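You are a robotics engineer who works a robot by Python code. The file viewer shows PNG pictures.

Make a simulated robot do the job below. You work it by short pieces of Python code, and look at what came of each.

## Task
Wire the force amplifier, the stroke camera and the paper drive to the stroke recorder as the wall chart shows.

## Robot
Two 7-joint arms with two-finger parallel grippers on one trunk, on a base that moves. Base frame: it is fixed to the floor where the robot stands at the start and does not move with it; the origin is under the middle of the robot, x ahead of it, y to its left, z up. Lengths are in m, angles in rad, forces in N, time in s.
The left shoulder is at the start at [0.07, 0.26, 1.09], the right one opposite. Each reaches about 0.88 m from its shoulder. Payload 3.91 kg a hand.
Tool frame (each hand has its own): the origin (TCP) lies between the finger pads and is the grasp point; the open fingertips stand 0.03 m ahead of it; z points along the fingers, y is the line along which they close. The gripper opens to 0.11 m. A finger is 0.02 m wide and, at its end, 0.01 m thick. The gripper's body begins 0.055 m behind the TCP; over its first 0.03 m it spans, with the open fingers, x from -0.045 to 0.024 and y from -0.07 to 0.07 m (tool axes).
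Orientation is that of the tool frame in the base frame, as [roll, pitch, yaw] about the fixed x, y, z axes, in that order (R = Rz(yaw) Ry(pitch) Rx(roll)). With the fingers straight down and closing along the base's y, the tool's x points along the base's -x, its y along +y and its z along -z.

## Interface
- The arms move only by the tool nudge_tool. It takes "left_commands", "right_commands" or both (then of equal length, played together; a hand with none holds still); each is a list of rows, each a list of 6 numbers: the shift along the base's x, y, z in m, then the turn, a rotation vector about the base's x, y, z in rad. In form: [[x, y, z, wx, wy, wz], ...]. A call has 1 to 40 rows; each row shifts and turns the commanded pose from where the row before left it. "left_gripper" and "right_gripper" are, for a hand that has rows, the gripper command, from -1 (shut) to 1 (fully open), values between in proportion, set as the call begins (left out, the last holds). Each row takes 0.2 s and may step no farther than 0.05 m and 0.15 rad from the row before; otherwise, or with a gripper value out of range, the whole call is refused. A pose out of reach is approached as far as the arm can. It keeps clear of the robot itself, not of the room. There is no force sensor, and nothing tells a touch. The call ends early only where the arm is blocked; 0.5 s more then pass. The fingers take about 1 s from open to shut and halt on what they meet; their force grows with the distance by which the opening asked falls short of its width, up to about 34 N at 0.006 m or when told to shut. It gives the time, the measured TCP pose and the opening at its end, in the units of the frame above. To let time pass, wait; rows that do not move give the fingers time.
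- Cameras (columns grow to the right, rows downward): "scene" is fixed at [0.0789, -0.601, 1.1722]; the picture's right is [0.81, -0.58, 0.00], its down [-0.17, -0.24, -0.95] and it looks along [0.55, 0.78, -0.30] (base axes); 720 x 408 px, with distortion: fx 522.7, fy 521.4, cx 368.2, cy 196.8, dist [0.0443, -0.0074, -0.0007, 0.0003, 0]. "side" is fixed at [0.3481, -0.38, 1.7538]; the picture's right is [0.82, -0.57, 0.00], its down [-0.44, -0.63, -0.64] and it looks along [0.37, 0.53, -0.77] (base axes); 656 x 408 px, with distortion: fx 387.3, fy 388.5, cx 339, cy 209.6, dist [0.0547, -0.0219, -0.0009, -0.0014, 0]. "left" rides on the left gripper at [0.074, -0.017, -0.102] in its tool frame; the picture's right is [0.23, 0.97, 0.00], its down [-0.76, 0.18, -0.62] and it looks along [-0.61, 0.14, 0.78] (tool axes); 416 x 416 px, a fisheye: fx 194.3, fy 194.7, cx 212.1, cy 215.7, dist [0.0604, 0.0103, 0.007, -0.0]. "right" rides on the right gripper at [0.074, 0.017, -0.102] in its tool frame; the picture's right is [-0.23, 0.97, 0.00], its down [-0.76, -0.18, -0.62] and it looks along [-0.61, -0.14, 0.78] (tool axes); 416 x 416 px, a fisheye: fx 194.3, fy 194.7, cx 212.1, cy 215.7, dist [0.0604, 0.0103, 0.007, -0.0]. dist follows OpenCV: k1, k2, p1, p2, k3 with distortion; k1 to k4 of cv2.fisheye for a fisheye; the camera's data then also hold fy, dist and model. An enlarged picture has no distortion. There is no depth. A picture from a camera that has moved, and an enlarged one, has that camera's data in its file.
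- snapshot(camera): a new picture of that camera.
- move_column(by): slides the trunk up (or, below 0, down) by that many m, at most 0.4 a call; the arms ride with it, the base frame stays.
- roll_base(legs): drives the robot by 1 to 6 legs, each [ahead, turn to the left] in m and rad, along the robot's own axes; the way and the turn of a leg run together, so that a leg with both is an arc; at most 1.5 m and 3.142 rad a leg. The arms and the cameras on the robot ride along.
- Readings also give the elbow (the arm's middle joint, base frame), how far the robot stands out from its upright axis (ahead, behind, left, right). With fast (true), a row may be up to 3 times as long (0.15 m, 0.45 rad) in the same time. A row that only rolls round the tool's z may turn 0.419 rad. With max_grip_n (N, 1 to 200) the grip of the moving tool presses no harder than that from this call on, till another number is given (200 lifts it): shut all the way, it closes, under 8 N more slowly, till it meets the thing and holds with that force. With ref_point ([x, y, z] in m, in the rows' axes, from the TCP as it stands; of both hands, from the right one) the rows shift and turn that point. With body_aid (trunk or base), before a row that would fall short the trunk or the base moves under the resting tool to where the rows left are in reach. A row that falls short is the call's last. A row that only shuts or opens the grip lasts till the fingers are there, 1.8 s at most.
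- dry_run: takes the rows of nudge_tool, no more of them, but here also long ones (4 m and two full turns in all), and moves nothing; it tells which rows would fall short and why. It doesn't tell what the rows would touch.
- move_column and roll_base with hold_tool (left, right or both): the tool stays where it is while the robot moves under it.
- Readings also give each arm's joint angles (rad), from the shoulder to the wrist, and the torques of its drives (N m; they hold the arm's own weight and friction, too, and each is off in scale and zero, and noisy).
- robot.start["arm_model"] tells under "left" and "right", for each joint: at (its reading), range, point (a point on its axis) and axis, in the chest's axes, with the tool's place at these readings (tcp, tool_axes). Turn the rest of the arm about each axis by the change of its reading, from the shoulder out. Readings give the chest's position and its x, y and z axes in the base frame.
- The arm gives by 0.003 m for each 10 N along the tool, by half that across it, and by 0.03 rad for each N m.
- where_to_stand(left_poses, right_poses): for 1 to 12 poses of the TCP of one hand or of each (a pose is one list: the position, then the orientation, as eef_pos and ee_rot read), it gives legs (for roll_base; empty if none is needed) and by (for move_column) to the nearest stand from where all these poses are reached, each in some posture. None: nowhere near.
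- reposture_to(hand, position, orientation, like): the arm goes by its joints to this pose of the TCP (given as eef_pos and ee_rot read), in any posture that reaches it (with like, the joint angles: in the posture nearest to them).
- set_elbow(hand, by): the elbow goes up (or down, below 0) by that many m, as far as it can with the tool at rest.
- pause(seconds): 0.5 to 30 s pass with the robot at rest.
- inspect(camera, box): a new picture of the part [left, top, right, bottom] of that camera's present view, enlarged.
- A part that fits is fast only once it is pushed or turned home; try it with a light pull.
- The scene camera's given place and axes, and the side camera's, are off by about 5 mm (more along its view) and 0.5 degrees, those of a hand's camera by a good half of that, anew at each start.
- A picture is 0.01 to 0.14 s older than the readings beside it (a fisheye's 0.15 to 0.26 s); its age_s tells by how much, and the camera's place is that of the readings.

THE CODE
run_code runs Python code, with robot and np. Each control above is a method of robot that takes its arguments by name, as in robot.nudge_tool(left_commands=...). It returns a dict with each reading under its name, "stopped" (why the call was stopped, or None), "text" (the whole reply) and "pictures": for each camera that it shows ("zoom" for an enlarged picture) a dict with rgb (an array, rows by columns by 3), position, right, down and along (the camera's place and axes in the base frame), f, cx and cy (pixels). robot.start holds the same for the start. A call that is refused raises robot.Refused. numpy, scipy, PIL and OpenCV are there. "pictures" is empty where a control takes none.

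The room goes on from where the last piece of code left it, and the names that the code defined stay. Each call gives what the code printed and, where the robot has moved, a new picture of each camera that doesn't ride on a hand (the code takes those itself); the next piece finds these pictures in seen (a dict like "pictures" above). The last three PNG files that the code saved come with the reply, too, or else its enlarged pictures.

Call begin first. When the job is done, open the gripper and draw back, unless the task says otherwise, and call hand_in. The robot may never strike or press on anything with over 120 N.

Request:
begin()

```text
The code runs in /workdir/runs/start0.
time_s: 0.0
left_eef_pos: [0.5297, 0.3465, 1.0675]
left_ee_rot: [-3.141, -0.002, 3.141]
left_finger_gap: 0.11
left_joint angles: [2.405, 0.586, -2.229, 1.573, -1.459, 0.667, 2.363]
left_joint torques: [17.58, -7.03, 8.46, -2.74, 0.05, -0.3, 0.07]
left_elbow: [0.3061, 0.4486, 1.3205]
right_eef_pos: [0.3133, -0.0425, 1.1389]
right_ee_rot: [3.141, 0.0, -3.141]
right_finger_gap: 0.1101
right_joint angles: [2.393, 0.168, -1.339, 2.026, -1.459, 0.88, -2.7]
right_joint torques: [13.58, 5.72, 4.64, -4.37, 0.1, 0.02, 0.11]
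right_elbow: [0.3209, -0.2938, 1.3695]
trunk travel left (down, up): [-0.6, 0.34]
robot x, y, heading: [0.0059, -0.0009, 0.0]
stands out: [0.584, 0.284, 0.533, 0.364]
chest position: [-0.0005, 0.0009, 1.0908]
chest axes: [[1.0, 0.0, -0.0002], [0.0, 1.0, -0.0001], [0.0002, 0.0001, 1.0]]
at 0 s; pictures: scene, side
```

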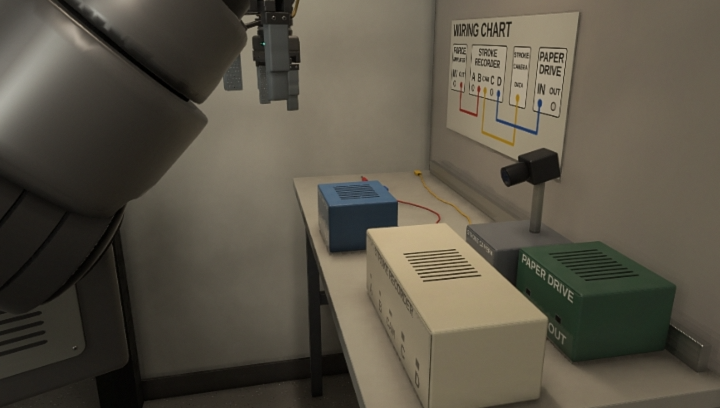

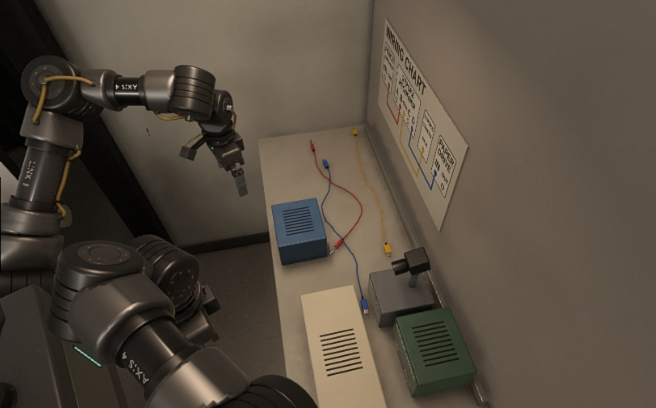

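```python
from PIL import Image
import cv2
def save(p,name):
    Image.fromarray(np.asarray(p['rgb']).astype(np.uint8)).save(name)
print(robot.start.keys())
print(robot.start['arm_model'])
r=robot.inspect(camera='scene',box=[430,0,600,180]); save(r['pictures']['zoom'],'a.png')
print({k:v for k,v in r['pictures']['zoom'].items() if k!='rgb'}, r['pictures']['zoom']['rgb'].shape)
r=robot.snapshot(camera='left'); save(r['pictures']['left'],'b.png')
print({k:v for k,v in r['pictures']['left'].items() if k!='rgb'})
r=robot.snapshot(camera='right'); save(r['pictures']['right'],'c.png')
print(r['text'])
```

```text
dict_keys(['stopped', 'text', 'time_s', 'left_eef_pos', 'left_ee_rot', 'left_finger_gap', 'left_joint angles', 'left_joint torques', 'left_elbow', 'right_eef_pos', 'right_ee_rot', 'right_finger_gap', 'right_joint angles', 'right_joint torques', 'right_elbow', 'trunk travel left (down, up)', 'robot x, y, heading', 'stands out', 'chest position', 'chest axes', 'pictures', 'arm_model'])
{'left': {'at': [2.40559, 0.58643, -2.22966, 1.57219, -1.45997, 0.66584, 2.36335], 'range': [[-1.15192, 2.96706], [-0.40143, 2.56563], [-2.56563, 2.56563], [0.03491, 2.51327], [-1.46608, 1.46608], [-2.00713, 2.00713], [-3.00197, 3.00197]], 'point': [[0.0698, 0.1877, 0.0001], [0.0698, 0.26, 0.0001], [0.1333, 0.3228, 0.0702], [0.3046, 0.4489, 0.2311], [0.4952, 0.313, 0.2299], [0.5293, 0.3467, 0.169], [0.5292, 0.3467, 0.114]], 'axis': [[0.0, -1.0, -0.0001], [-0.7413, -0.0001, 0.6712], [-0.5591, -0.5532, -0.6175], [0.3588, 0.51, -0.7818], [-0.5601, -0.5523, -0.6174], [-0.7024, 0.7118, 0.0005], [0.0006, -0.0001, 1.0]], 'slides': [False, False, False, False, False, False, False], 'tcp': [0.5291, 0.3467, -0.021], 'tool_axes': [[-1.0, -0.0005, 0.0006], [-0.0005, 1.0, 0.0001], [-0.0006, 0.0001, -1.0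]]}, 'right': {'at': [2.39354, 0.16825, -1.33867, 2.02703, -1.45997, 0.87912, -2.70072], 'range': [[-1.15192, 2.96706], [-0.40143, 2.56563], [-2.56563, 2.56563], [0.03491, 2.51327], [-1.46608, 1.46608], [-2.00713, 2.00713], [-3.00197, 3.00197]], 'point': [[0.0698, -0.1879, 0.0001], [0.0698, -0.2603, 0.0001], [0.1459, -0.2793, 0.0821], [0.3217, -0.2939, 0.2821], [0.259, -0.0685, 0.2896], [0.313, -0.043, 0.2402], [0.3131, -0.043, 0.1852]], 'axis': [[0.0, -1.0, -0.0001], [0.7332, 0.0001, -0.6801], [0.6705, -0.1675, 0.7228], [-0.7397, -0.2268, 0.6336], [0.5764, 0.2723, 0.7705], [-0.427, 0.9043, -0.0002], [0.0005, 0.0001, -1.0]], 'slides': [False, False, False, False, False, False, False], 'tcp': [0.3131, -0.043, 0.0502], 'tool_axes': [[-1.0, -0.0004, -0.0005], [-0.0004, 1.0, 0.0001], [0.0005, 0.0001, -1.0]]}}
{'position': array([ 0.0789, -0.601 ,  1.1722]), 'right': array([ 0.814 , -0.5809,  0.    ]), 'down': array([-0.1742, -0.2441, -0.954 ]), 'along': array([ 0.5542,  0.7765, -0.2999]), 'f': 1200.3, 'cx': 25.7, 'cy': 449.6, 'age_s': 0.102} (411, 720, 3)
{'position': array([0.4564, 0.3296, 1.1724]), 'right': array([-0.2281,  0.9736,  0.0011]), 'down': array([0.7619, 0.1778, 0.6229]), 'along': array([ 0.6062,  0.143 , -0.7824]), 'f': 194.3, 'cx': 212.1, 'cy': 215.7, 'fy': 194.7, 'dist': array([ 0.0604,  0.0103,  0.007 , -0.    ]), 'model': 'fisheye', 'age_s': 0.213}
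taken
at 0 s; pictures: a.png, b.png, c.png
```

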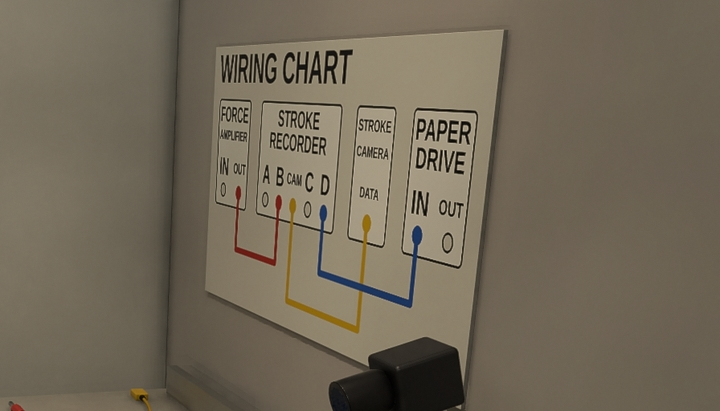

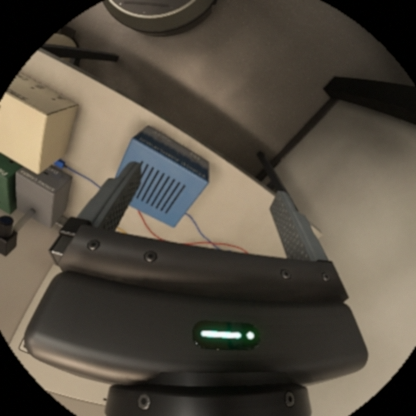

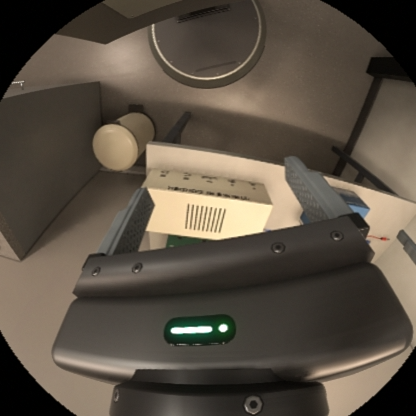

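```python
r=robot.inspect(camera='side',box=[255,110,425,280]); save(r['pictures']['zoom'],'a.png')
r=robot.inspect(camera='side',box=[280,230,490,408]); save(r['pictures']['zoom'],'b.png')
r=robot.inspect(camera='scene',box=[300,160,700,408]); save(r['pictures']['zoom'],'c.png')
```

```text
at 0 s; pictures: a.png, b.png, c.png
```

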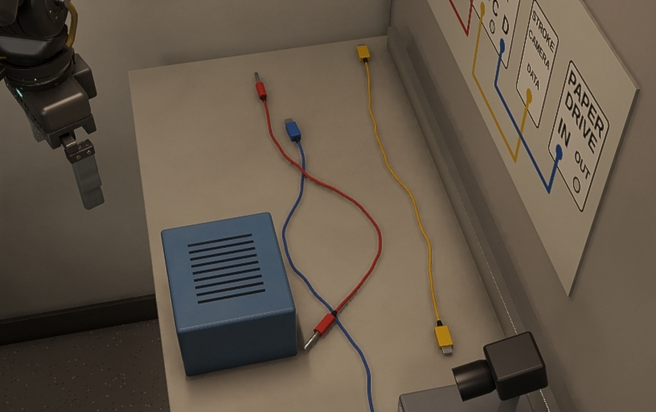

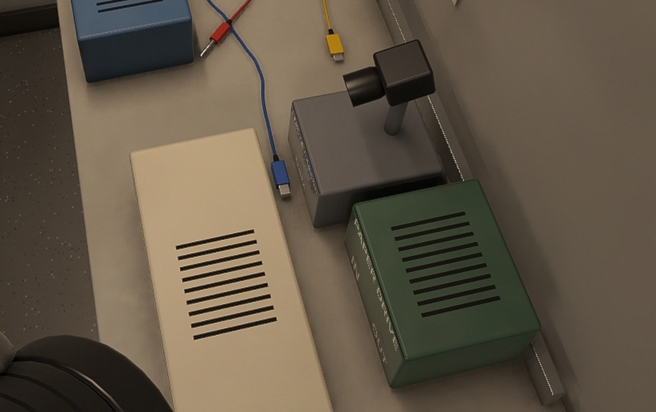

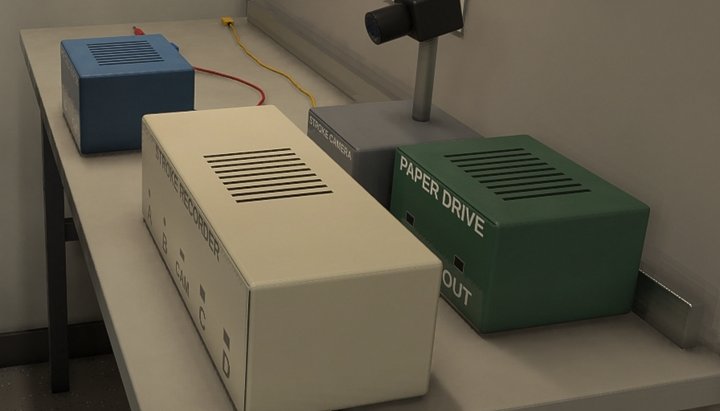

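```python
from scipy.spatial.transform import Rotation as Rot
np.set_printoptions(precision=4,suppress=True)
def Rc(p): 
    M=np.array([p['right'],p['down'],p['along']]).T
    U,S,Vt=np.linalg.svd(M); return U@Vt
def Kc(p): return np.array([[p['f'],0,p['cx']],[0,p.get('fy',p['f']),p['cy']],[0,0,1.]])
def ray(p,uv):
    uv=np.array(uv,float).reshape(-1,1,2)
    if p.get('model')=='fisheye':
        n=cv2.fisheye.undistortPoints(uv,Kc(p),np.array(p['dist'],float)).reshape(-1,2)
    elif 'dist' in p:
        n=cv2.undistortPoints(uv,Kc(p),np.array(p['dist'],float)).reshape(-1,2)
    else:
        n=((uv.reshape(-1,2)-[p['cx'],p['cy']])/[p['f'],p.get('fy',p['f'])])
    d=np.c_[n,np.ones(len(n))]@Rc(p).T
    d/=np.linalg.norm(d,axis=1,keepdims=True)
    return d[0] if len(d)==1 else d
def proj(p,X):
    X=np.array(X,float).reshape(-1,3); c=(X-p['position'])@Rc(p)
    if p.get('model')=='fisheye':
        r=np.hypot(c[:,0],c[:,1]); th=np.arctan2(r,c[:,2]); k=p['dist']
        td=th*(1+k[0]*th**2+k[1]*th**4+k[2]*th**6+k[3]*th**8)
        uv=np.c_[p['f']*td*c[:,0]/r+p['cx'],p['fy']*td*c[:,1]/r+p['cy']]
    else:
        uv=cv2.projectPoints(c,np.zeros(3),np.zeros(3),Kc(p),np.array(p.get('dist',[0,0,0,0,0]),float))[0].reshape(-1,2)
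    return uv[0] if len(uv)==1 else uv
def onz(p,uv,z):
    d=ray(p,uv); return p['position']+d*(z-p['position'][2])/d[2]
def tri(obs):
    A=np.zeros((3,3));b=np.zeros(3)
    for p,uv in obs:
        d=ray(p,uv);M=np.eye(3)-np.outer(d,d);A+=M;b+=M@p['position']
    X=np.linalg.solve(A,b)
    res=[np.linalg.norm(np.cross(X-p['position'],ray(p,uv))) for p,uv in obs]
    return X,np.array(res)
def meta(p): return {k:v for k,v in p.items() if k!='rgb'}
def zoom(cam,box,name=None):
    p=robot.inspect(camera=cam,box=[int(b) for b in box])['pictures']['zoom']
    if name: save(p,name)
    return p
def snap(cam,name=None):
    p=robot.snapshot(camera=cam)['pictures'][cam]
    if name: save(p,name)
    return p
zA=zoom('side',[255,110,425,280]); zB=zoom('side',[280,230,490,408]); zC=zoom('scene',[300,160,700,408])
S0=snap('scene');D0=snap('side')
print(meta(S0),meta(D0))
for n,a,b in [('rec top FL',(zB,(131,154)),(zC,(142,116))),('rec top BL',(zB,(254,128)),(zC,(275,105))),
 ('paper top FL',(zB,(354,204)),(zC,(395,148))),('paper top BL',(zB,(478,180)),(zC,(527,134))),('paper top FR',(zB,(404,360)),(zC,(491,223))),('paper top BR',(zB,(541,327)),(zC,(650,206))),
 ('paper bot FR',(zB,(391,388)),(zC,(481,335))),
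 ('cam top FL',(zB,(292,100)),(zC,(309,108))),
 ('amp top FL',(zA,(162,229)),(zC,(61,40))),('amp top BL',(zA,(270,212)),(zC,(162,34))),('amp top FR',(zA,(179,331)),(zC,(79,76))),('amp top BR',(zA,(296,310)),(zC,(194,68))),('amp bot FR',(zA,(186,377)),(zC,(82,155))),
 ('table FL',(zA,(129,71)),(zC,(20,30))),('yellow far',(zA,(363,52)),(zC,(228,21)))]:
    print(n,*tri([a,b]))
```

```text
{'position': array([ 0.0789, -0.601 ,  1.1722]), 'right': array([ 0.814 , -0.5809,  0.    ]), 'down': array([-0.1742, -0.2441, -0.954 ]), 'along': array([ 0.5542,  0.7765, -0.2999]), 'f': 522.7, 'cx': 368.2, 'cy': 196.8, 'fy': 521.4, 'dist': array([ 0.0443, -0.0074, -0.0007,  0.0003,  0.    ]), 'model': 'radial', 'age_s': 0.102} {'position': array([ 0.3481, -0.38  ,  1.7538]), 'right': array([ 0.8194, -0.5732,  0.    ]), 'down': array([-0.4387, -0.6272, -0.6436]), 'along': array([ 0.3689,  0.5274, -0.7654]), 'f': 387.3, 'cx': 339.0, 'cy': 209.6, 'fy': 388.5, 'dist': array([ 0.0547, -0.0219, -0.0009, -0.0014,  0.    ]), 'model': 'radial', 'age_s': 0.122}
rec top FL [0.5373 0.0525 0.8655] [0.0037 0.0037]
rec top BL [0.665  0.0011 0.8651] [0.0048 0.0048]
paper top FL [ 0.701  -0.1247  0.8523] [0.003 0.003]
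paper top BL [ 0.8256 -0.1806  0.8553] [0.0028 0.0028]
paper top FR [ 0.6357 -0.27    0.8574] [0.0013 0.0013]
paper top BR [ 0.7645 -0.324   0.8561] [0.0027 0.0027]
paper bot FR [ 0.6387 -0.2712  0.7583] [0.0024 0.0024]
cam top FL [0.7296 0.0147 0.8436] [0.0046 0.0046]
amp top FL [0.6284 0.37   0.8539] [0.0054 0.0054]
amp top BL [0.7553 0.3162 0.8536] [0.0054 0.0054]
amp top FR [0.5681 0.222  0.855 ] [0.0037 0.0037]
amp top BR [0.6953 0.1693 0.8546] [0.004 0.004]
amp bot FR [0.5669 0.2216 0.7568] [0.0059 0.0059]
table FL [0.7817 0.7895 0.7494] [0.0065 0.0065]
yellow far [1.1215 0.6036 0.754 ] [0.0074 0.0074]
at 0 s; pictures: 008_zoom.png, 009_zoom.png, 010_zoom.png
```

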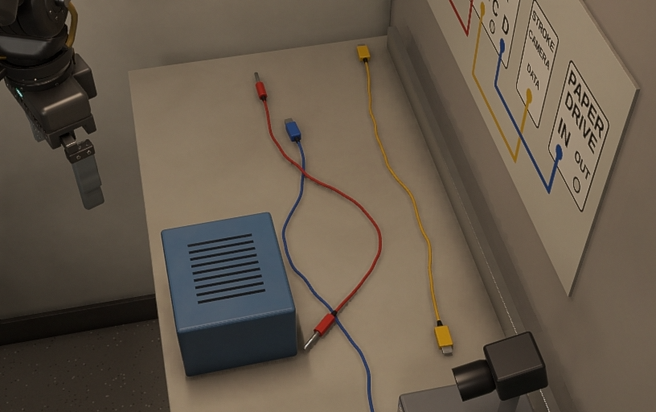

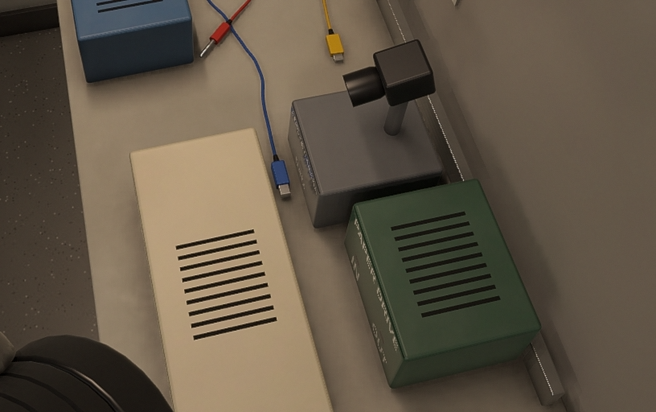

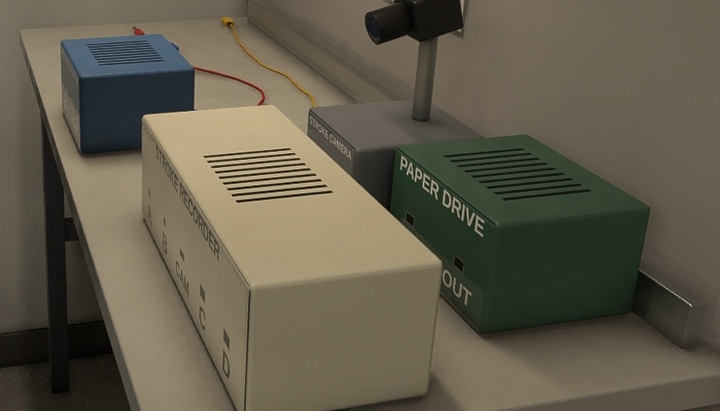

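```python
def montage(ps,name,cols=2,scale=1.0):
    ims=[np.asarray(p['rgb'] if isinstance(p,dict) else p).astype(np.uint8) for p in ps]
    if scale!=1: ims=[cv2.resize(i,None,fx=scale,fy=scale,interpolation=cv2.INTER_CUBIC) for i in ims]
    h=max(i.shape[0] for i in ims); w=max(i.shape[1] for i in ims)
    rows=(len(ims)+cols-1)//cols
    M=np.zeros((h*rows,w*cols,3),np.uint8)
    for k,i in enumerate(ims): M[(k//cols)*h:(k//cols)*h+i.shape[0],(k%cols)*w:(k%cols)*w+i.shape[1]]=i
    Image.fromarray(M).save(name)
z1=zoom('side',[290,130,360,175]); z2=zoom('side',[325,120,395,160]); z3=zoom('side',[320,225,400,265]); z4=zoom('side',[335,280,405,325])
montage([z1,z2,z3,z4],'a.png')
z5=zoom('scene',[350,260,450,400]); z6=zoom('scene',[500,240,620,350]); z7=zoom('scene',[300,180,400,255]); z8=zoom('scene',[460,135,590,270])
montage([z5,z6,z7,z8],'b.png')
print(z1['rgb'].shape,z1['f'],z5['rgb'].shape,z5['f'])
```

```text
(412, 656, 3) 3566.9 (411, 720, 3) 1543.9
at 0 s; pictures: a.png, b.png
```

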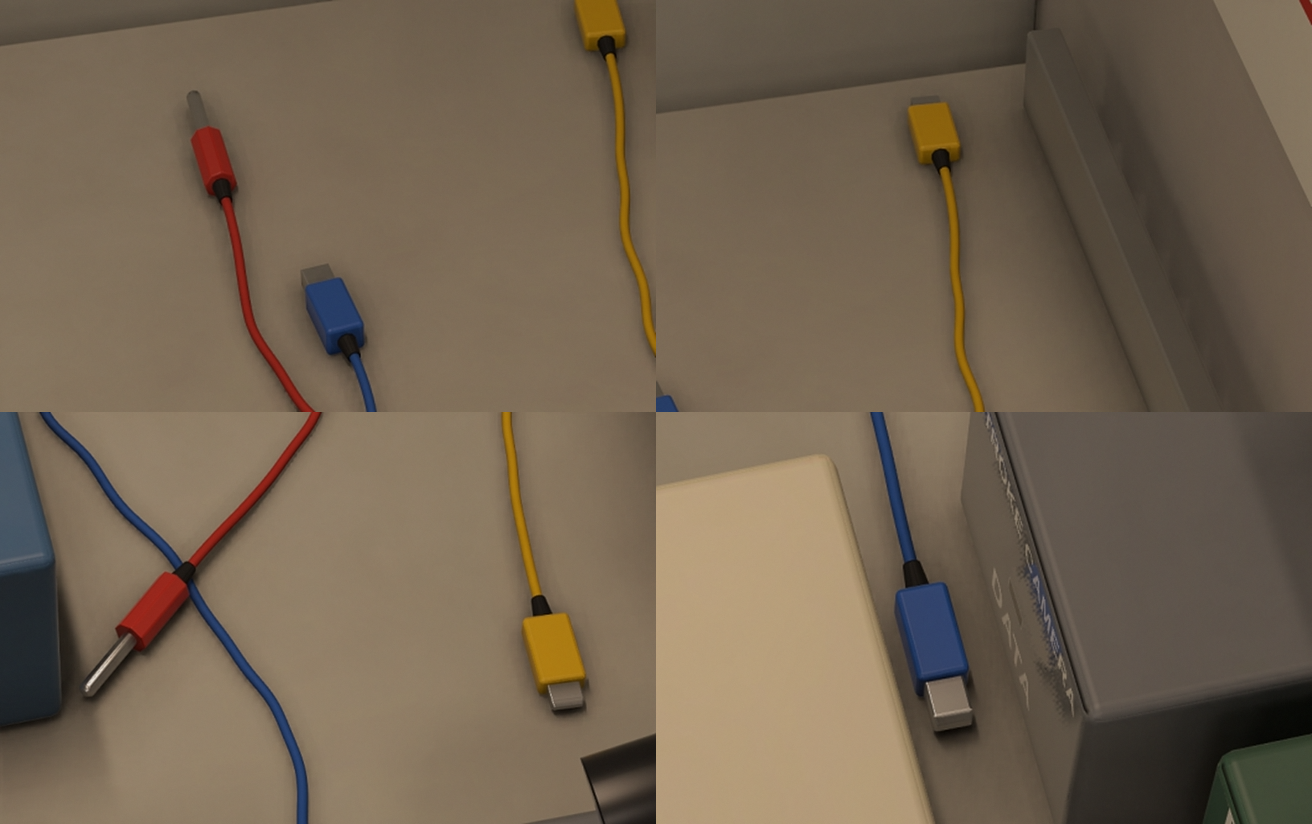

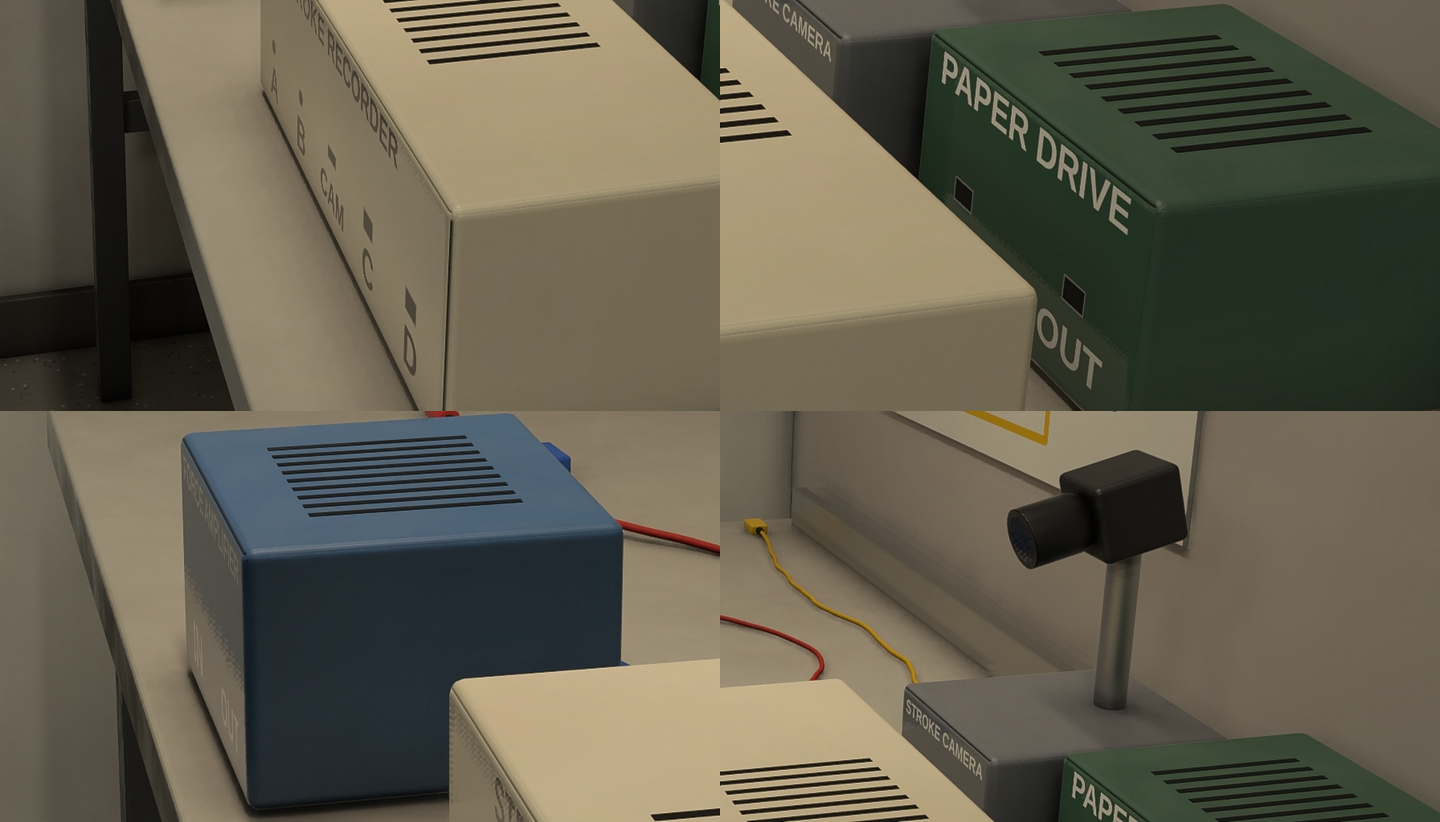

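```python
ZT=0.755
a=onz(zA,(129,71),ZT); b=onz(zB,(97,340),ZT); print(a,b,np.degrees(np.arctan2(a[0]-b[0],a[1]-b[1])))
TH=np.radians(-23.0)
RT=Rot.from_euler('z',TH).as_matrix()   # bench->base
def T(X): return np.array(X)@RT          # base -> bench
def B(X): return RT@np.array(X,float)    # bench -> base
print('edge',T(a),T(b))
for n,p,uv,z in [('red far tip',z1,(194,93),.761),('red far back',z1,(222,188),.761),('blue far tip',z1,(315,268),.765),('blue far back',z1,(345,338),.762),
  ('yel far tip',z2,(268,99),.76),('yel far back',z2,(284,155),.76),('red near tip',z3,(88,281),.761),('red near back',z3,(178,165),.761),
  ('yel near tip',z3,(567,294),.76),('yel near back',z3,(543,208),.765),('blue near tip',z4,(297,305),.765),('blue near back',z4,(264,176),.768),
  ('rec BL',z4,(172,45),.865),('cam FR',z4,(436,305),.845)]:
    print(n,T(onz(p,uv,z)))
for n,a,b in [('rec top FL',(zB,(131,154)),(zC,(142,116))),('rec top BL',(zB,(254,128)),(zC,(275,105))),
 ('paper top FL',(zB,(354,204)),(zC,(395,148))),('paper top BL',(zB,(478,180)),(zC,(527,134))),('paper top FR',(zB,(404,360)),(zC,(491,223))),('paper top BR',(zB,(541,327)),(zC,(650,206))),
 ('cam top FL',(zB,(292,100)),(zC,(309,108))),('cam top FR',(zB,(321,196)),(zC,(358,152))),('lens',(zB,(350,90)),(zC,(373,27))),('post',(zB,(393,131)),(zC,(422,118))),
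 ('amp top FL',(zA,(162,229)),(zC,(61,40))),('amp top BL',(zA,(270,212)),(zC,(162,34))),('amp top FR',(zA,(179,331)),(zC,(79,76))),('amp top BR',(zA,(296,310)),(zC,(194,68)))]:
    print(n,T(tri([a,b])[0]))
print('rec FR',T(onz(zC,(249,287),.865)),'BR',T(onz(zC,(441,264),.865)))
ST=dict(robot.start)
def upd(r):
    global ST
    if 'left_eef_pos' in r: ST=r
    if r.get('stopped'): print('STOPPED:',r['stopped'])
    return r
def pose(h): return np.array(ST[h+'_eef_pos']),Rot.from_euler('xyz',ST[h+'_ee_rot']).as_matrix()
R0=np.diag([-1.,1,-1])
def ori(yaw=0,pitch=0,roll=0):
    # bench-frame attitude, degrees. yaw: heading of tool -x from +u; pitch>0: fingers lean forward (toward heading); roll>0: fingers lean to the left
    return RT@Rot.from_euler('z',yaw,degrees=True).as_matrix()@Rot.from_euler('x',roll,degrees=True).as_matrix()@Rot.from_euler('y',-pitch,degrees=True).as_matrix()@R0
def mkrows(p0,Ra,p1,Rb,step=0.04,astep=0.12,n=None):
    d=p1-p0; w=Rot.from_matrix(Rb@Ra.T).as_rotvec()
    if n is None: n=max(1,int(np.ceil(max(np.linalg.norm(d)/step,np.linalg.norm(w)/astep))))
    return [list(np.r_[d,w]/n)]*n
def show(h):
    p,R=pose(h); M=RT.T@R@R0
    print(h,'uvz',T(p),'zyx',Rot.from_matrix(M).as_euler('ZXY',degrees=True)*[1,1,-1],'gap',ST[h+'_finger_gap'],'q',ST[h+'_joint angles'],'elbow',T(ST[h+'_elbow']),'t',ST['time_s'])
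def go(h,uvz,R=None,grip=None,step=0.04,astep=0.12,dry=False,quiet=False,**kw):
    p0,Ra=pose(h); R=Ra if R is None else R
    rows=mkrows(p0,Ra,B(uvz),R,step,astep)
    if dry: 
        print(robot.dry_run(**{h+'_commands':mkrows(p0,Ra,B(uvz),R,n=10)})['text']); return
    for i in range(0,len(rows),40):
        a={h+'_commands':[[float(x) for x in r] for r in rows[i:i+40]]}; a.update(kw)
        if grip is not None: a[h+'_gripper']=grip
        r=upd(robot.nudge_tool(**a))
        if r.get('stopped'): print(r['text']); break
    if not quiet: show(h)
    return r
show('left');show('right')
go('left',[0.38,0.48,0.95],ori(),dry=True)
go('right',[0.42,0.05,0.95],ori(),dry=True)
```

```text
[0.7745 0.7878 0.755 ] [ 0.4156 -0.0554  0.755 ] 23.055858322729986
edge [0.4051 1.0278 0.755 ] [0.4042 0.1114 0.755 ]
red far tip [0.6061 0.9738 0.761 ]
red far back [0.6077 0.9113 0.761 ]
blue far tip [0.636  0.8509 0.765 ]
blue far back [0.6408 0.8112 0.762 ]
yel far tip [0.7889 1.01   0.76  ]
yel far back [0.7868 0.9718 0.76  ]
red near tip [0.5806 0.4346 0.761 ]
red near back [0.6246 0.4794 0.761 ]
yel near tip [0.7537 0.3927 0.76  ]
yel near back [0.7545 0.4286 0.765 ]
blue near tip [0.6389 0.2249 0.765 ]
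blue near back [0.6391 0.2658 0.768 ]
rec BL [0.6071 0.2628 0.865 ]
cam FR [0.662  0.1816 0.845 ]
rec top FL [0.474  0.2583 0.8655]
rec top BL [0.6117 0.2608 0.8651]
paper top FL [0.694  0.1591 0.8523]
paper top BL [0.8305 0.1564 0.8553]
paper top FR [ 0.6906 -0.0002  0.8574]
paper top BR [0.8304 0.0005 0.8561]
cam top FL [0.6658 0.2986 0.8436]
cam top FR [0.6656 0.1785 0.8429]
lens [0.704  0.2398 0.9469]
post [0.764  0.2345 0.8478]
amp top FL [0.4339 0.5861 0.8539]
amp top BL [0.5717 0.5862 0.8536]
amp top FR [0.4362 0.4264 0.855 ]
amp top BR [0.5739 0.4275 0.8546]
rec FR [ 0.4795 -0.0569  0.865 ] BR [ 0.6155 -0.058   0.865 ]
left uvz [0.3522 0.5259 1.0675] zyx [22.9661 -0.034  -0.1146] gap 0.11 q [2.405, 0.586, -2.229, 1.573, -1.459, 0.667, 2.363] elbow [0.1065 0.5325 1.3205] t 0.0
right uvz [0.305  0.0833 1.1389] zyx [23.034  0.034 -0.   ] gap 0.1101 q [2.393, 0.168, -1.339, 2.026, -1.459, 0.88, -2.7] elbow [ 0.4102 -0.1451  1.3695] t 0.0
every row is in reach
every row is in reach
at 0 s; pictures: scene, side
```

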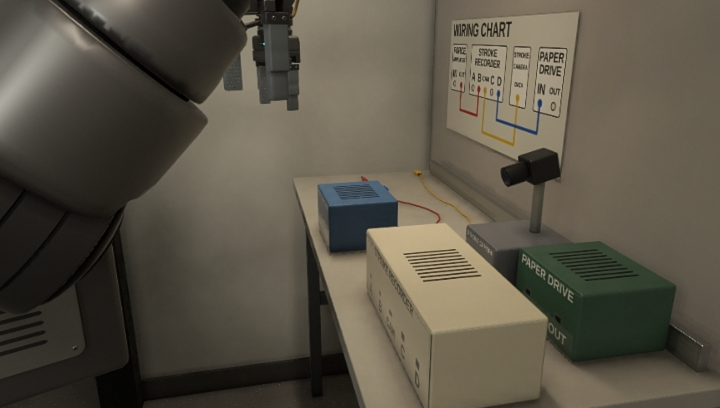

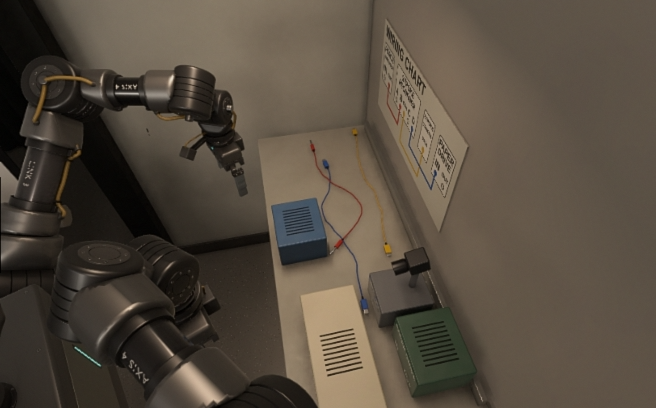

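```python
import time
for uv in [(188,256),(268,244)]: print('wall floor',T(onz(D0,uv,0)))
for uv in [(143,400),(345,375)]: print('wall floor sc',T(onz(S0,uv,0)))
L=snap('left');Rr=snap('right')
montage([L,Rr],'a.png',scale=2)
for uv in [(335,95),(400,115),(265,185),(110,57),(45,48)]: print('L',uv,T(onz(L,uv,0)))
for uv in [(207,88),(152,35),(265,25),(187,113),(140,125),(370,70),(335,150)]: print('R',uv,T(onz(Rr,uv,0)),T(onz(Rr,uv,0.25)))
zoom('side',[0,0,280,300],'b.png')
```

```text
wall floor [-0.0791  1.0802  0.    ]
wall floor [0.3423 1.0689 0.    ]
wall floor sc [-0.103  1.078  0.   ]
wall floor sc [0.5729 1.0567 0.    ]
L (335, 95) [-0.14    1.0842  0.    ]
L (400, 115) [-0.4711  1.5701  0.    ]
L (265, 185) [0.6028 1.1716 0.    ]
L (110, 57) [ 0.4747 -0.0803  0.    ]
L (45, 48) [ 0.6039 -0.517   0.    ]
R (207, 88) [0.2774 0.0488 0.    ] [0.268  0.0532 0.25  ]
R (152, 35) [ 0.0116 -0.3039  0.    ] [ 0.0556 -0.2285  0.25  ]
R (265, 25) [-0.1458  0.2965  0.    ] [-0.0701  0.2511  0.25  ]
R (187, 113) [ 0.4448 -0.0472  0.    ] [ 0.4016 -0.0235  0.25  ]
R (140, 125) [ 0.5546 -0.342   0.    ] [ 0.4894 -0.2589  0.25  ]
R (370, 70) [-0.145   1.0342  0.    ] [-0.0694  0.8403  0.25  ]
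R (335, 150) [0.4546 1.0131 0.    ] [0.4095 0.8235 0.25  ]
at 0 s; pictures: a.png, b.png
```

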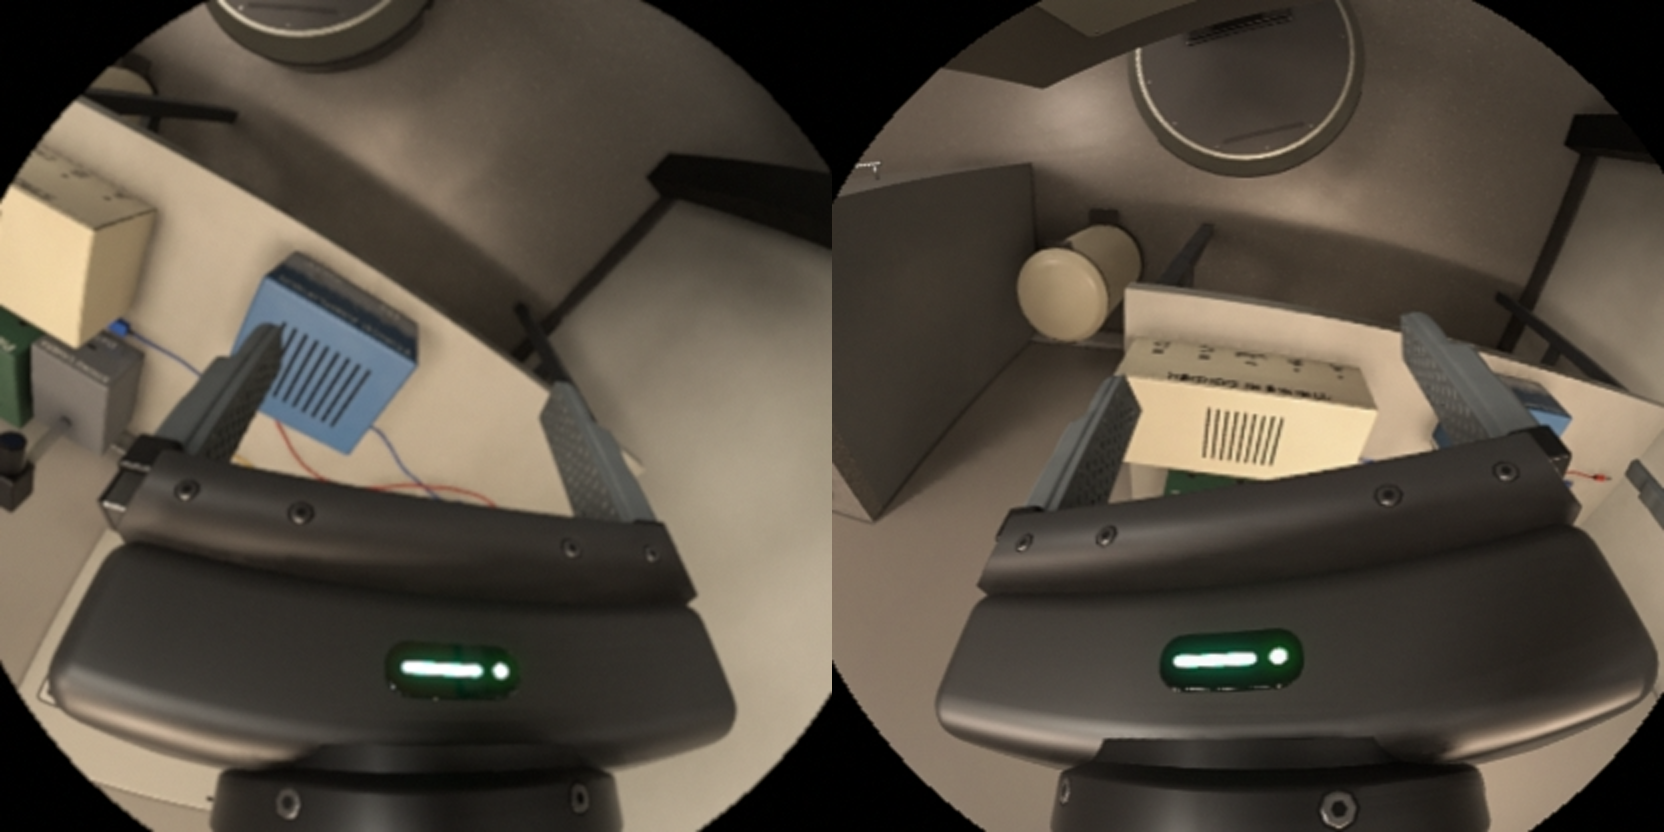

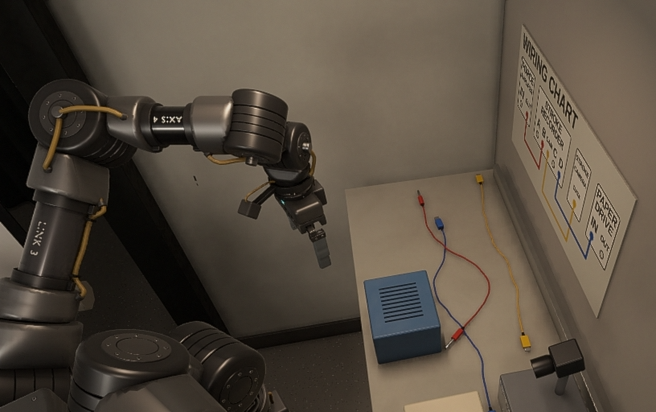

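```python
go('left',T([0.38,0.25,1.13]))
r=upd(robot.roll_base(legs=[[0,float(np.radians(54.5))],[0.36,0],[0,float(np.radians(-77.5))]]))
print(r['text'])
print(T(list(r['robot x, y, heading'][:2])+[0]),np.degrees(r['robot x, y, heading'][2]))
show('left');show('right')
```

```text
left uvz [0.2516 0.3791 1.1301] zyx [23.0915  0.0913  0.1719] gap 0.11 q [2.735, 0.59, -2.075, 2.121, -1.279, 0.901, 2.988] elbow [0.0264 0.4968 1.3865] t 1.6
STOPPED: stopped in leg 3: the robot was blocked (the scanner: something stands in an arm's way); the commanded pose is now the measured one
time_s: 9.0
left_eef_pos: [0.2796, 0.7382, 1.1305]
left_ee_rot: [-3.141, -0.003, -2.307]
left_finger_gap: 0.11
left_joint angles: [2.733, 0.592, -2.073, 2.119, -1.281, 0.902, 2.985]
left_joint torques: [10.49, -5.58, 6.67, -3.58, 0.09, -0.25, 0.11]
left_elbow: [0.02, 0.7493, 1.3883]
right_eef_pos: [0.4517, 0.4931, 1.1399]
right_ee_rot: [-3.141, 0.0, -2.307]
right_finger_gap: 0.1101
right_joint angles: [2.393, 0.168, -1.339, 2.026, -1.459, 0.88, -2.7]
right_joint torques: [13.62, 5.0, 4.28, -4.71, 0.07, -0.03, 0.08]
right_elbow: [0.6453, 0.327, 1.3739]
trunk travel left (down, up): [-0.6, 0.34]
robot x, y, heading: [0.2087, 0.2877, 0.834]
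stands out: [0.428, 0.284, 0.526, 0.364]
chest position: [0.2104, 0.289, 1.0892]
chest axes: [[0.6726, 0.74, -0.0001], [-0.74, 0.6726, -0.0001], [0.0, 0.0001, 1.0]]
stopped in leg 3: the robot was blocked (the scanner: something stands in an arm's way); the commanded pose is now the measured one
[0.0797 0.3464 0.    ] 47.78468011391065
left uvz [-0.0311  0.7888  1.1305] zyx [70.8187 -0.034  -0.1719] gap 0.11 q [2.733, 0.592, -2.073, 2.119, -1.281, 0.902, 2.985] elbow [-0.2744  0.6975  1.3883] t 9.0
right uvz [0.2231 0.6304 1.1399] zyx [70.8186 -0.034  -0.    ] gap 0.1101 q [2.393, 0.168, -1.339, 2.026, -1.459, 0.88, -2.7] elbow [0.4662 0.5531 1.3739] t 9.0
at 9 s; pictures: scene, side
```

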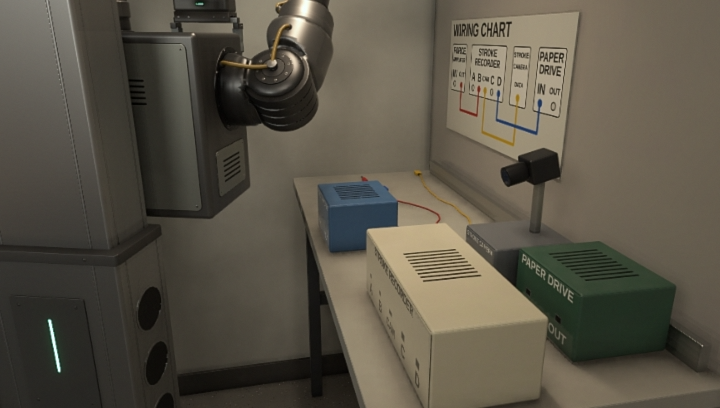

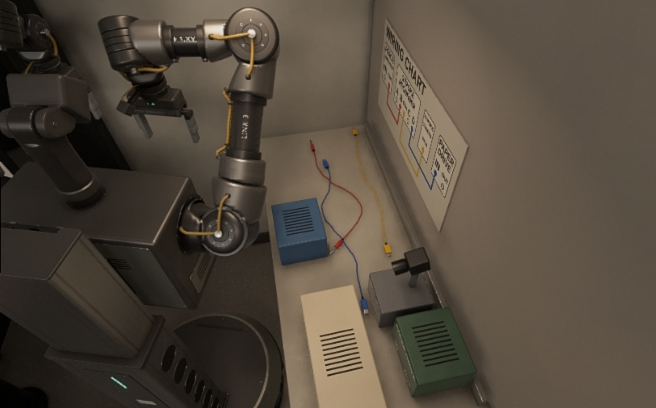

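```python
L=snap('left');Rr=snap('right')
montage([L,Rr],'a.png',scale=2)
zoom('side',[0,0,200,200],'b.png')
zoom('scene',[0,0,360,250],'c.png')
print(meta(L))
```

```text
{'position': array([0.2453, 0.6716, 1.2339]), 'right': array([-0.8738,  0.4863,  0.0007]), 'down': array([0.3808, 0.6833, 0.623 ]), 'along': array([ 0.3025,  0.5446, -0.7822]), 'f': 194.3, 'cx': 212.1, 'cy': 215.7, 'fy': 194.7, 'dist': array([ 0.0604,  0.0103,  0.007 , -0.    ]), 'model': 'fisheye', 'age_s': 0.204}
at 9 s; pictures: a.png, b.png, c.png
```

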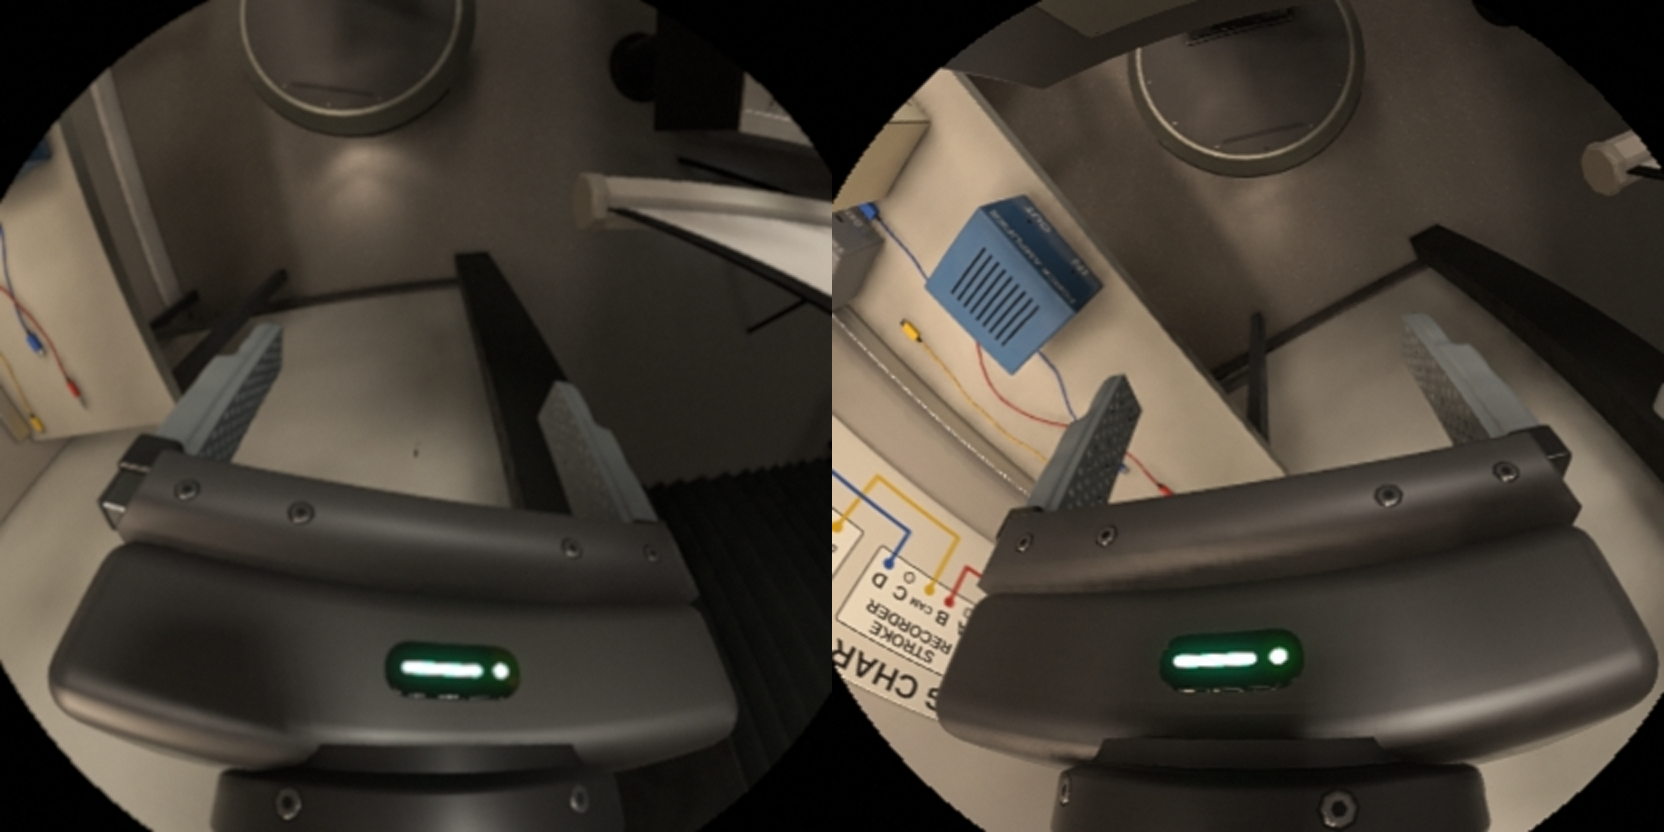

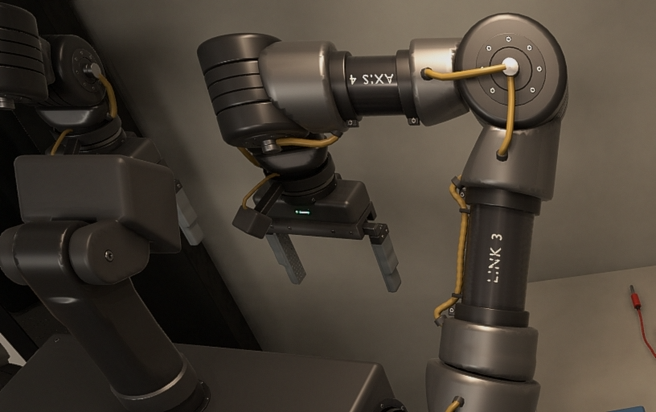

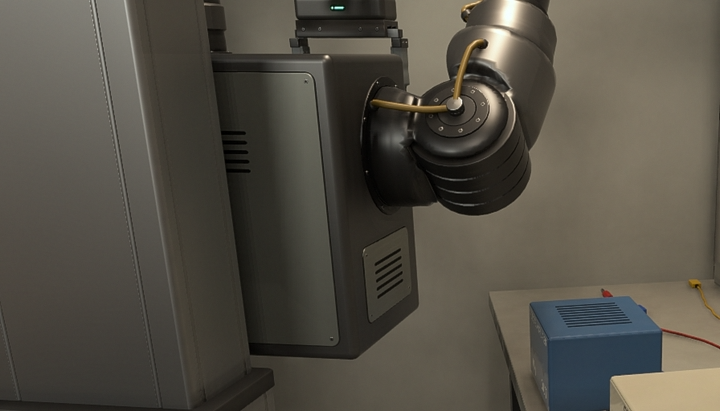

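```python
print('lamp',[T(tri([(L,(293,100)),(Rr,(385,84))])[0]),tri([(L,(293,100)),(Rr,(385,84))])[1]])
print('post',T(tri([(L,(228,127)),(Rr,(289,119))])[0]),T(onz(L,(228,127),0)),T(onz(L,(243,126),0)))
z1=zoom('left',[270,0,416,180],'a.png');z2=zoom('left',[200,100,330,280],'b.png')
print(robot.roll_base.__doc__)
```

```text
lamp [array([-0.222 ,  0.7618,  0.7661]), array([0.0038, 0.0038])]
post [-0.1048  0.9878  0.0494] [-0.1063  1.0015  0.    ] [-0.2004  1.0024  0.    ]
None
at 9 s; pictures: a.png, b.png
```

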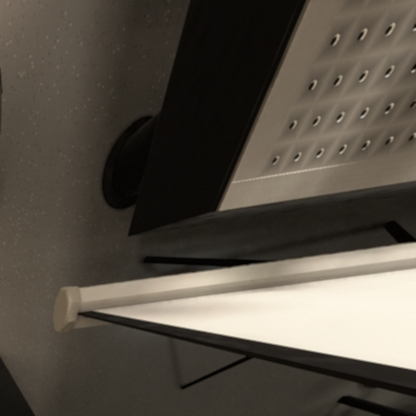

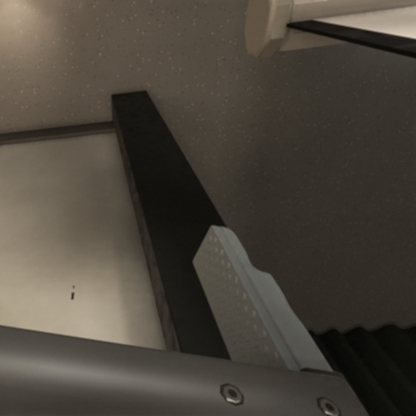

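```python
z2=zoom('right',[350,30,416,120],'a.png')
z3=zoom('left',[340,60,416,180],'b.png')
print(meta(z2),meta(z3))
for uv in [(300,97),(340,97),(380,100),(410,105)]:
    d=T(ray(L,uv)); print(uv,d, T(L['position']))
for uv in [(310,106),(340,118),(380,136),(410,150)]:
    d=T(ray(L,uv)); print('black',uv,d)
zoom('side',[0,0,100,110],'c.png')
```

```text
{'position': array([0.3909, 0.4494, 1.2427]), 'right': array([-0.57  ,  0.8216, -0.0004]), 'down': array([0.6416, 0.4453, 0.6245]), 'along': array([ 0.5133,  0.3558, -0.7809]), 'f': 271.9, 'cx': -167.3, 'cy': 582.9, 'age_s': 0.225} {'position': array([0.2453, 0.6716, 1.2339]), 'right': array([-0.8738,  0.4863,  0.0007]), 'down': array([0.3808, 0.6833, 0.623 ]), 'along': array([ 0.3025,  0.5446, -0.7822]), 'f': 215.1, 'cx': -45.4, 'cy': 461.0, 'age_s': 0.204}
(300, 97) [-0.3923  0.0853 -0.9159] [-0.0366  0.7141  1.2339]
(340, 97) [-0.549   0.0682 -0.833 ] [-0.0366  0.7141  1.2339]
(380, 100) [-0.6817  0.0538 -0.7297] [-0.0366  0.7141  1.2339]
(410, 105) [-0.7646  0.0479 -0.6427] [-0.0366  0.7141  1.2339]
black (310, 106) [-0.4343  0.1226 -0.8924]
black (340, 118) [-0.5534  0.159  -0.8176]
black (380, 136) [-0.6925  0.1981 -0.6937]
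black (410, 150) [-0.7787  0.216  -0.589 ]
at 9 s; pictures: a.png, b.png, c.png
```

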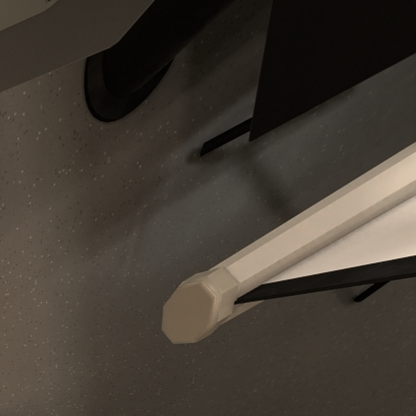

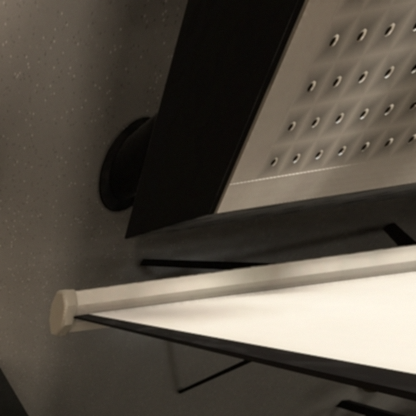

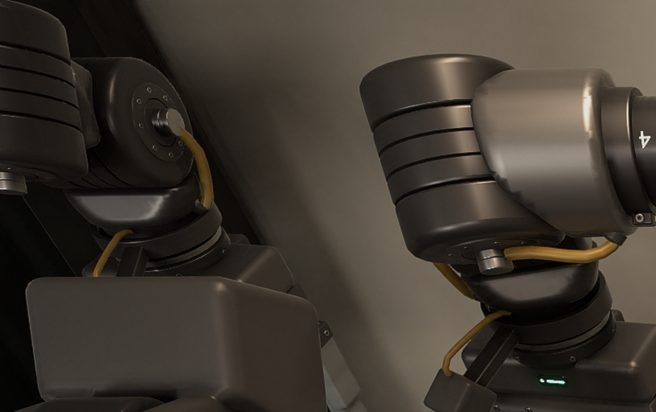

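```python
def base():
    b=ST['robot x, y, heading']; print('base uv',T([b[0],b[1],0])[:2],'head',np.degrees(b[2]-TH),'stands',ST['stands out'],'chest z',ST['chest position'][2])
r=upd(robot.roll_base(legs=[[-0.12,0]])); base(); show('left')
b=ST['robot x, y, heading']; Rb=Rot.from_euler('z',b[2]).as_matrix()
tgt=np.array([b[0],b[1],0])+Rb@[0.36,0.14,1.13]
go('left',T(tgt),dry=True)
print(T(tgt))
```

```text
base uv [0.0376 0.2339] head 70.84197589342374 stands [0.426, 0.284, 0.526, 0.364] chest z 1.0891
left uvz [-0.0708  0.6741  1.1321] zyx [70.9333  0.034   0.0573] gap 0.11 q [2.733, 0.592, -2.073, 2.119, -1.281, 0.902, 2.985] elbow [-0.313   0.5859  1.3848] t 10.6
left hand would fall short: row 2, 3, 4, 5, 6, 7, 8, 9, 10 (row 2: joint 5, 7 at its end (1 is at the shoulder); short by 0.009 m and 0.0 rad; another posture of the arm reaches the last pose; with body_aid the robot looks for a place from which the rows are in reach)
[0.0235 0.6199 1.13  ]
at 11 s; pictures: scene, side
```

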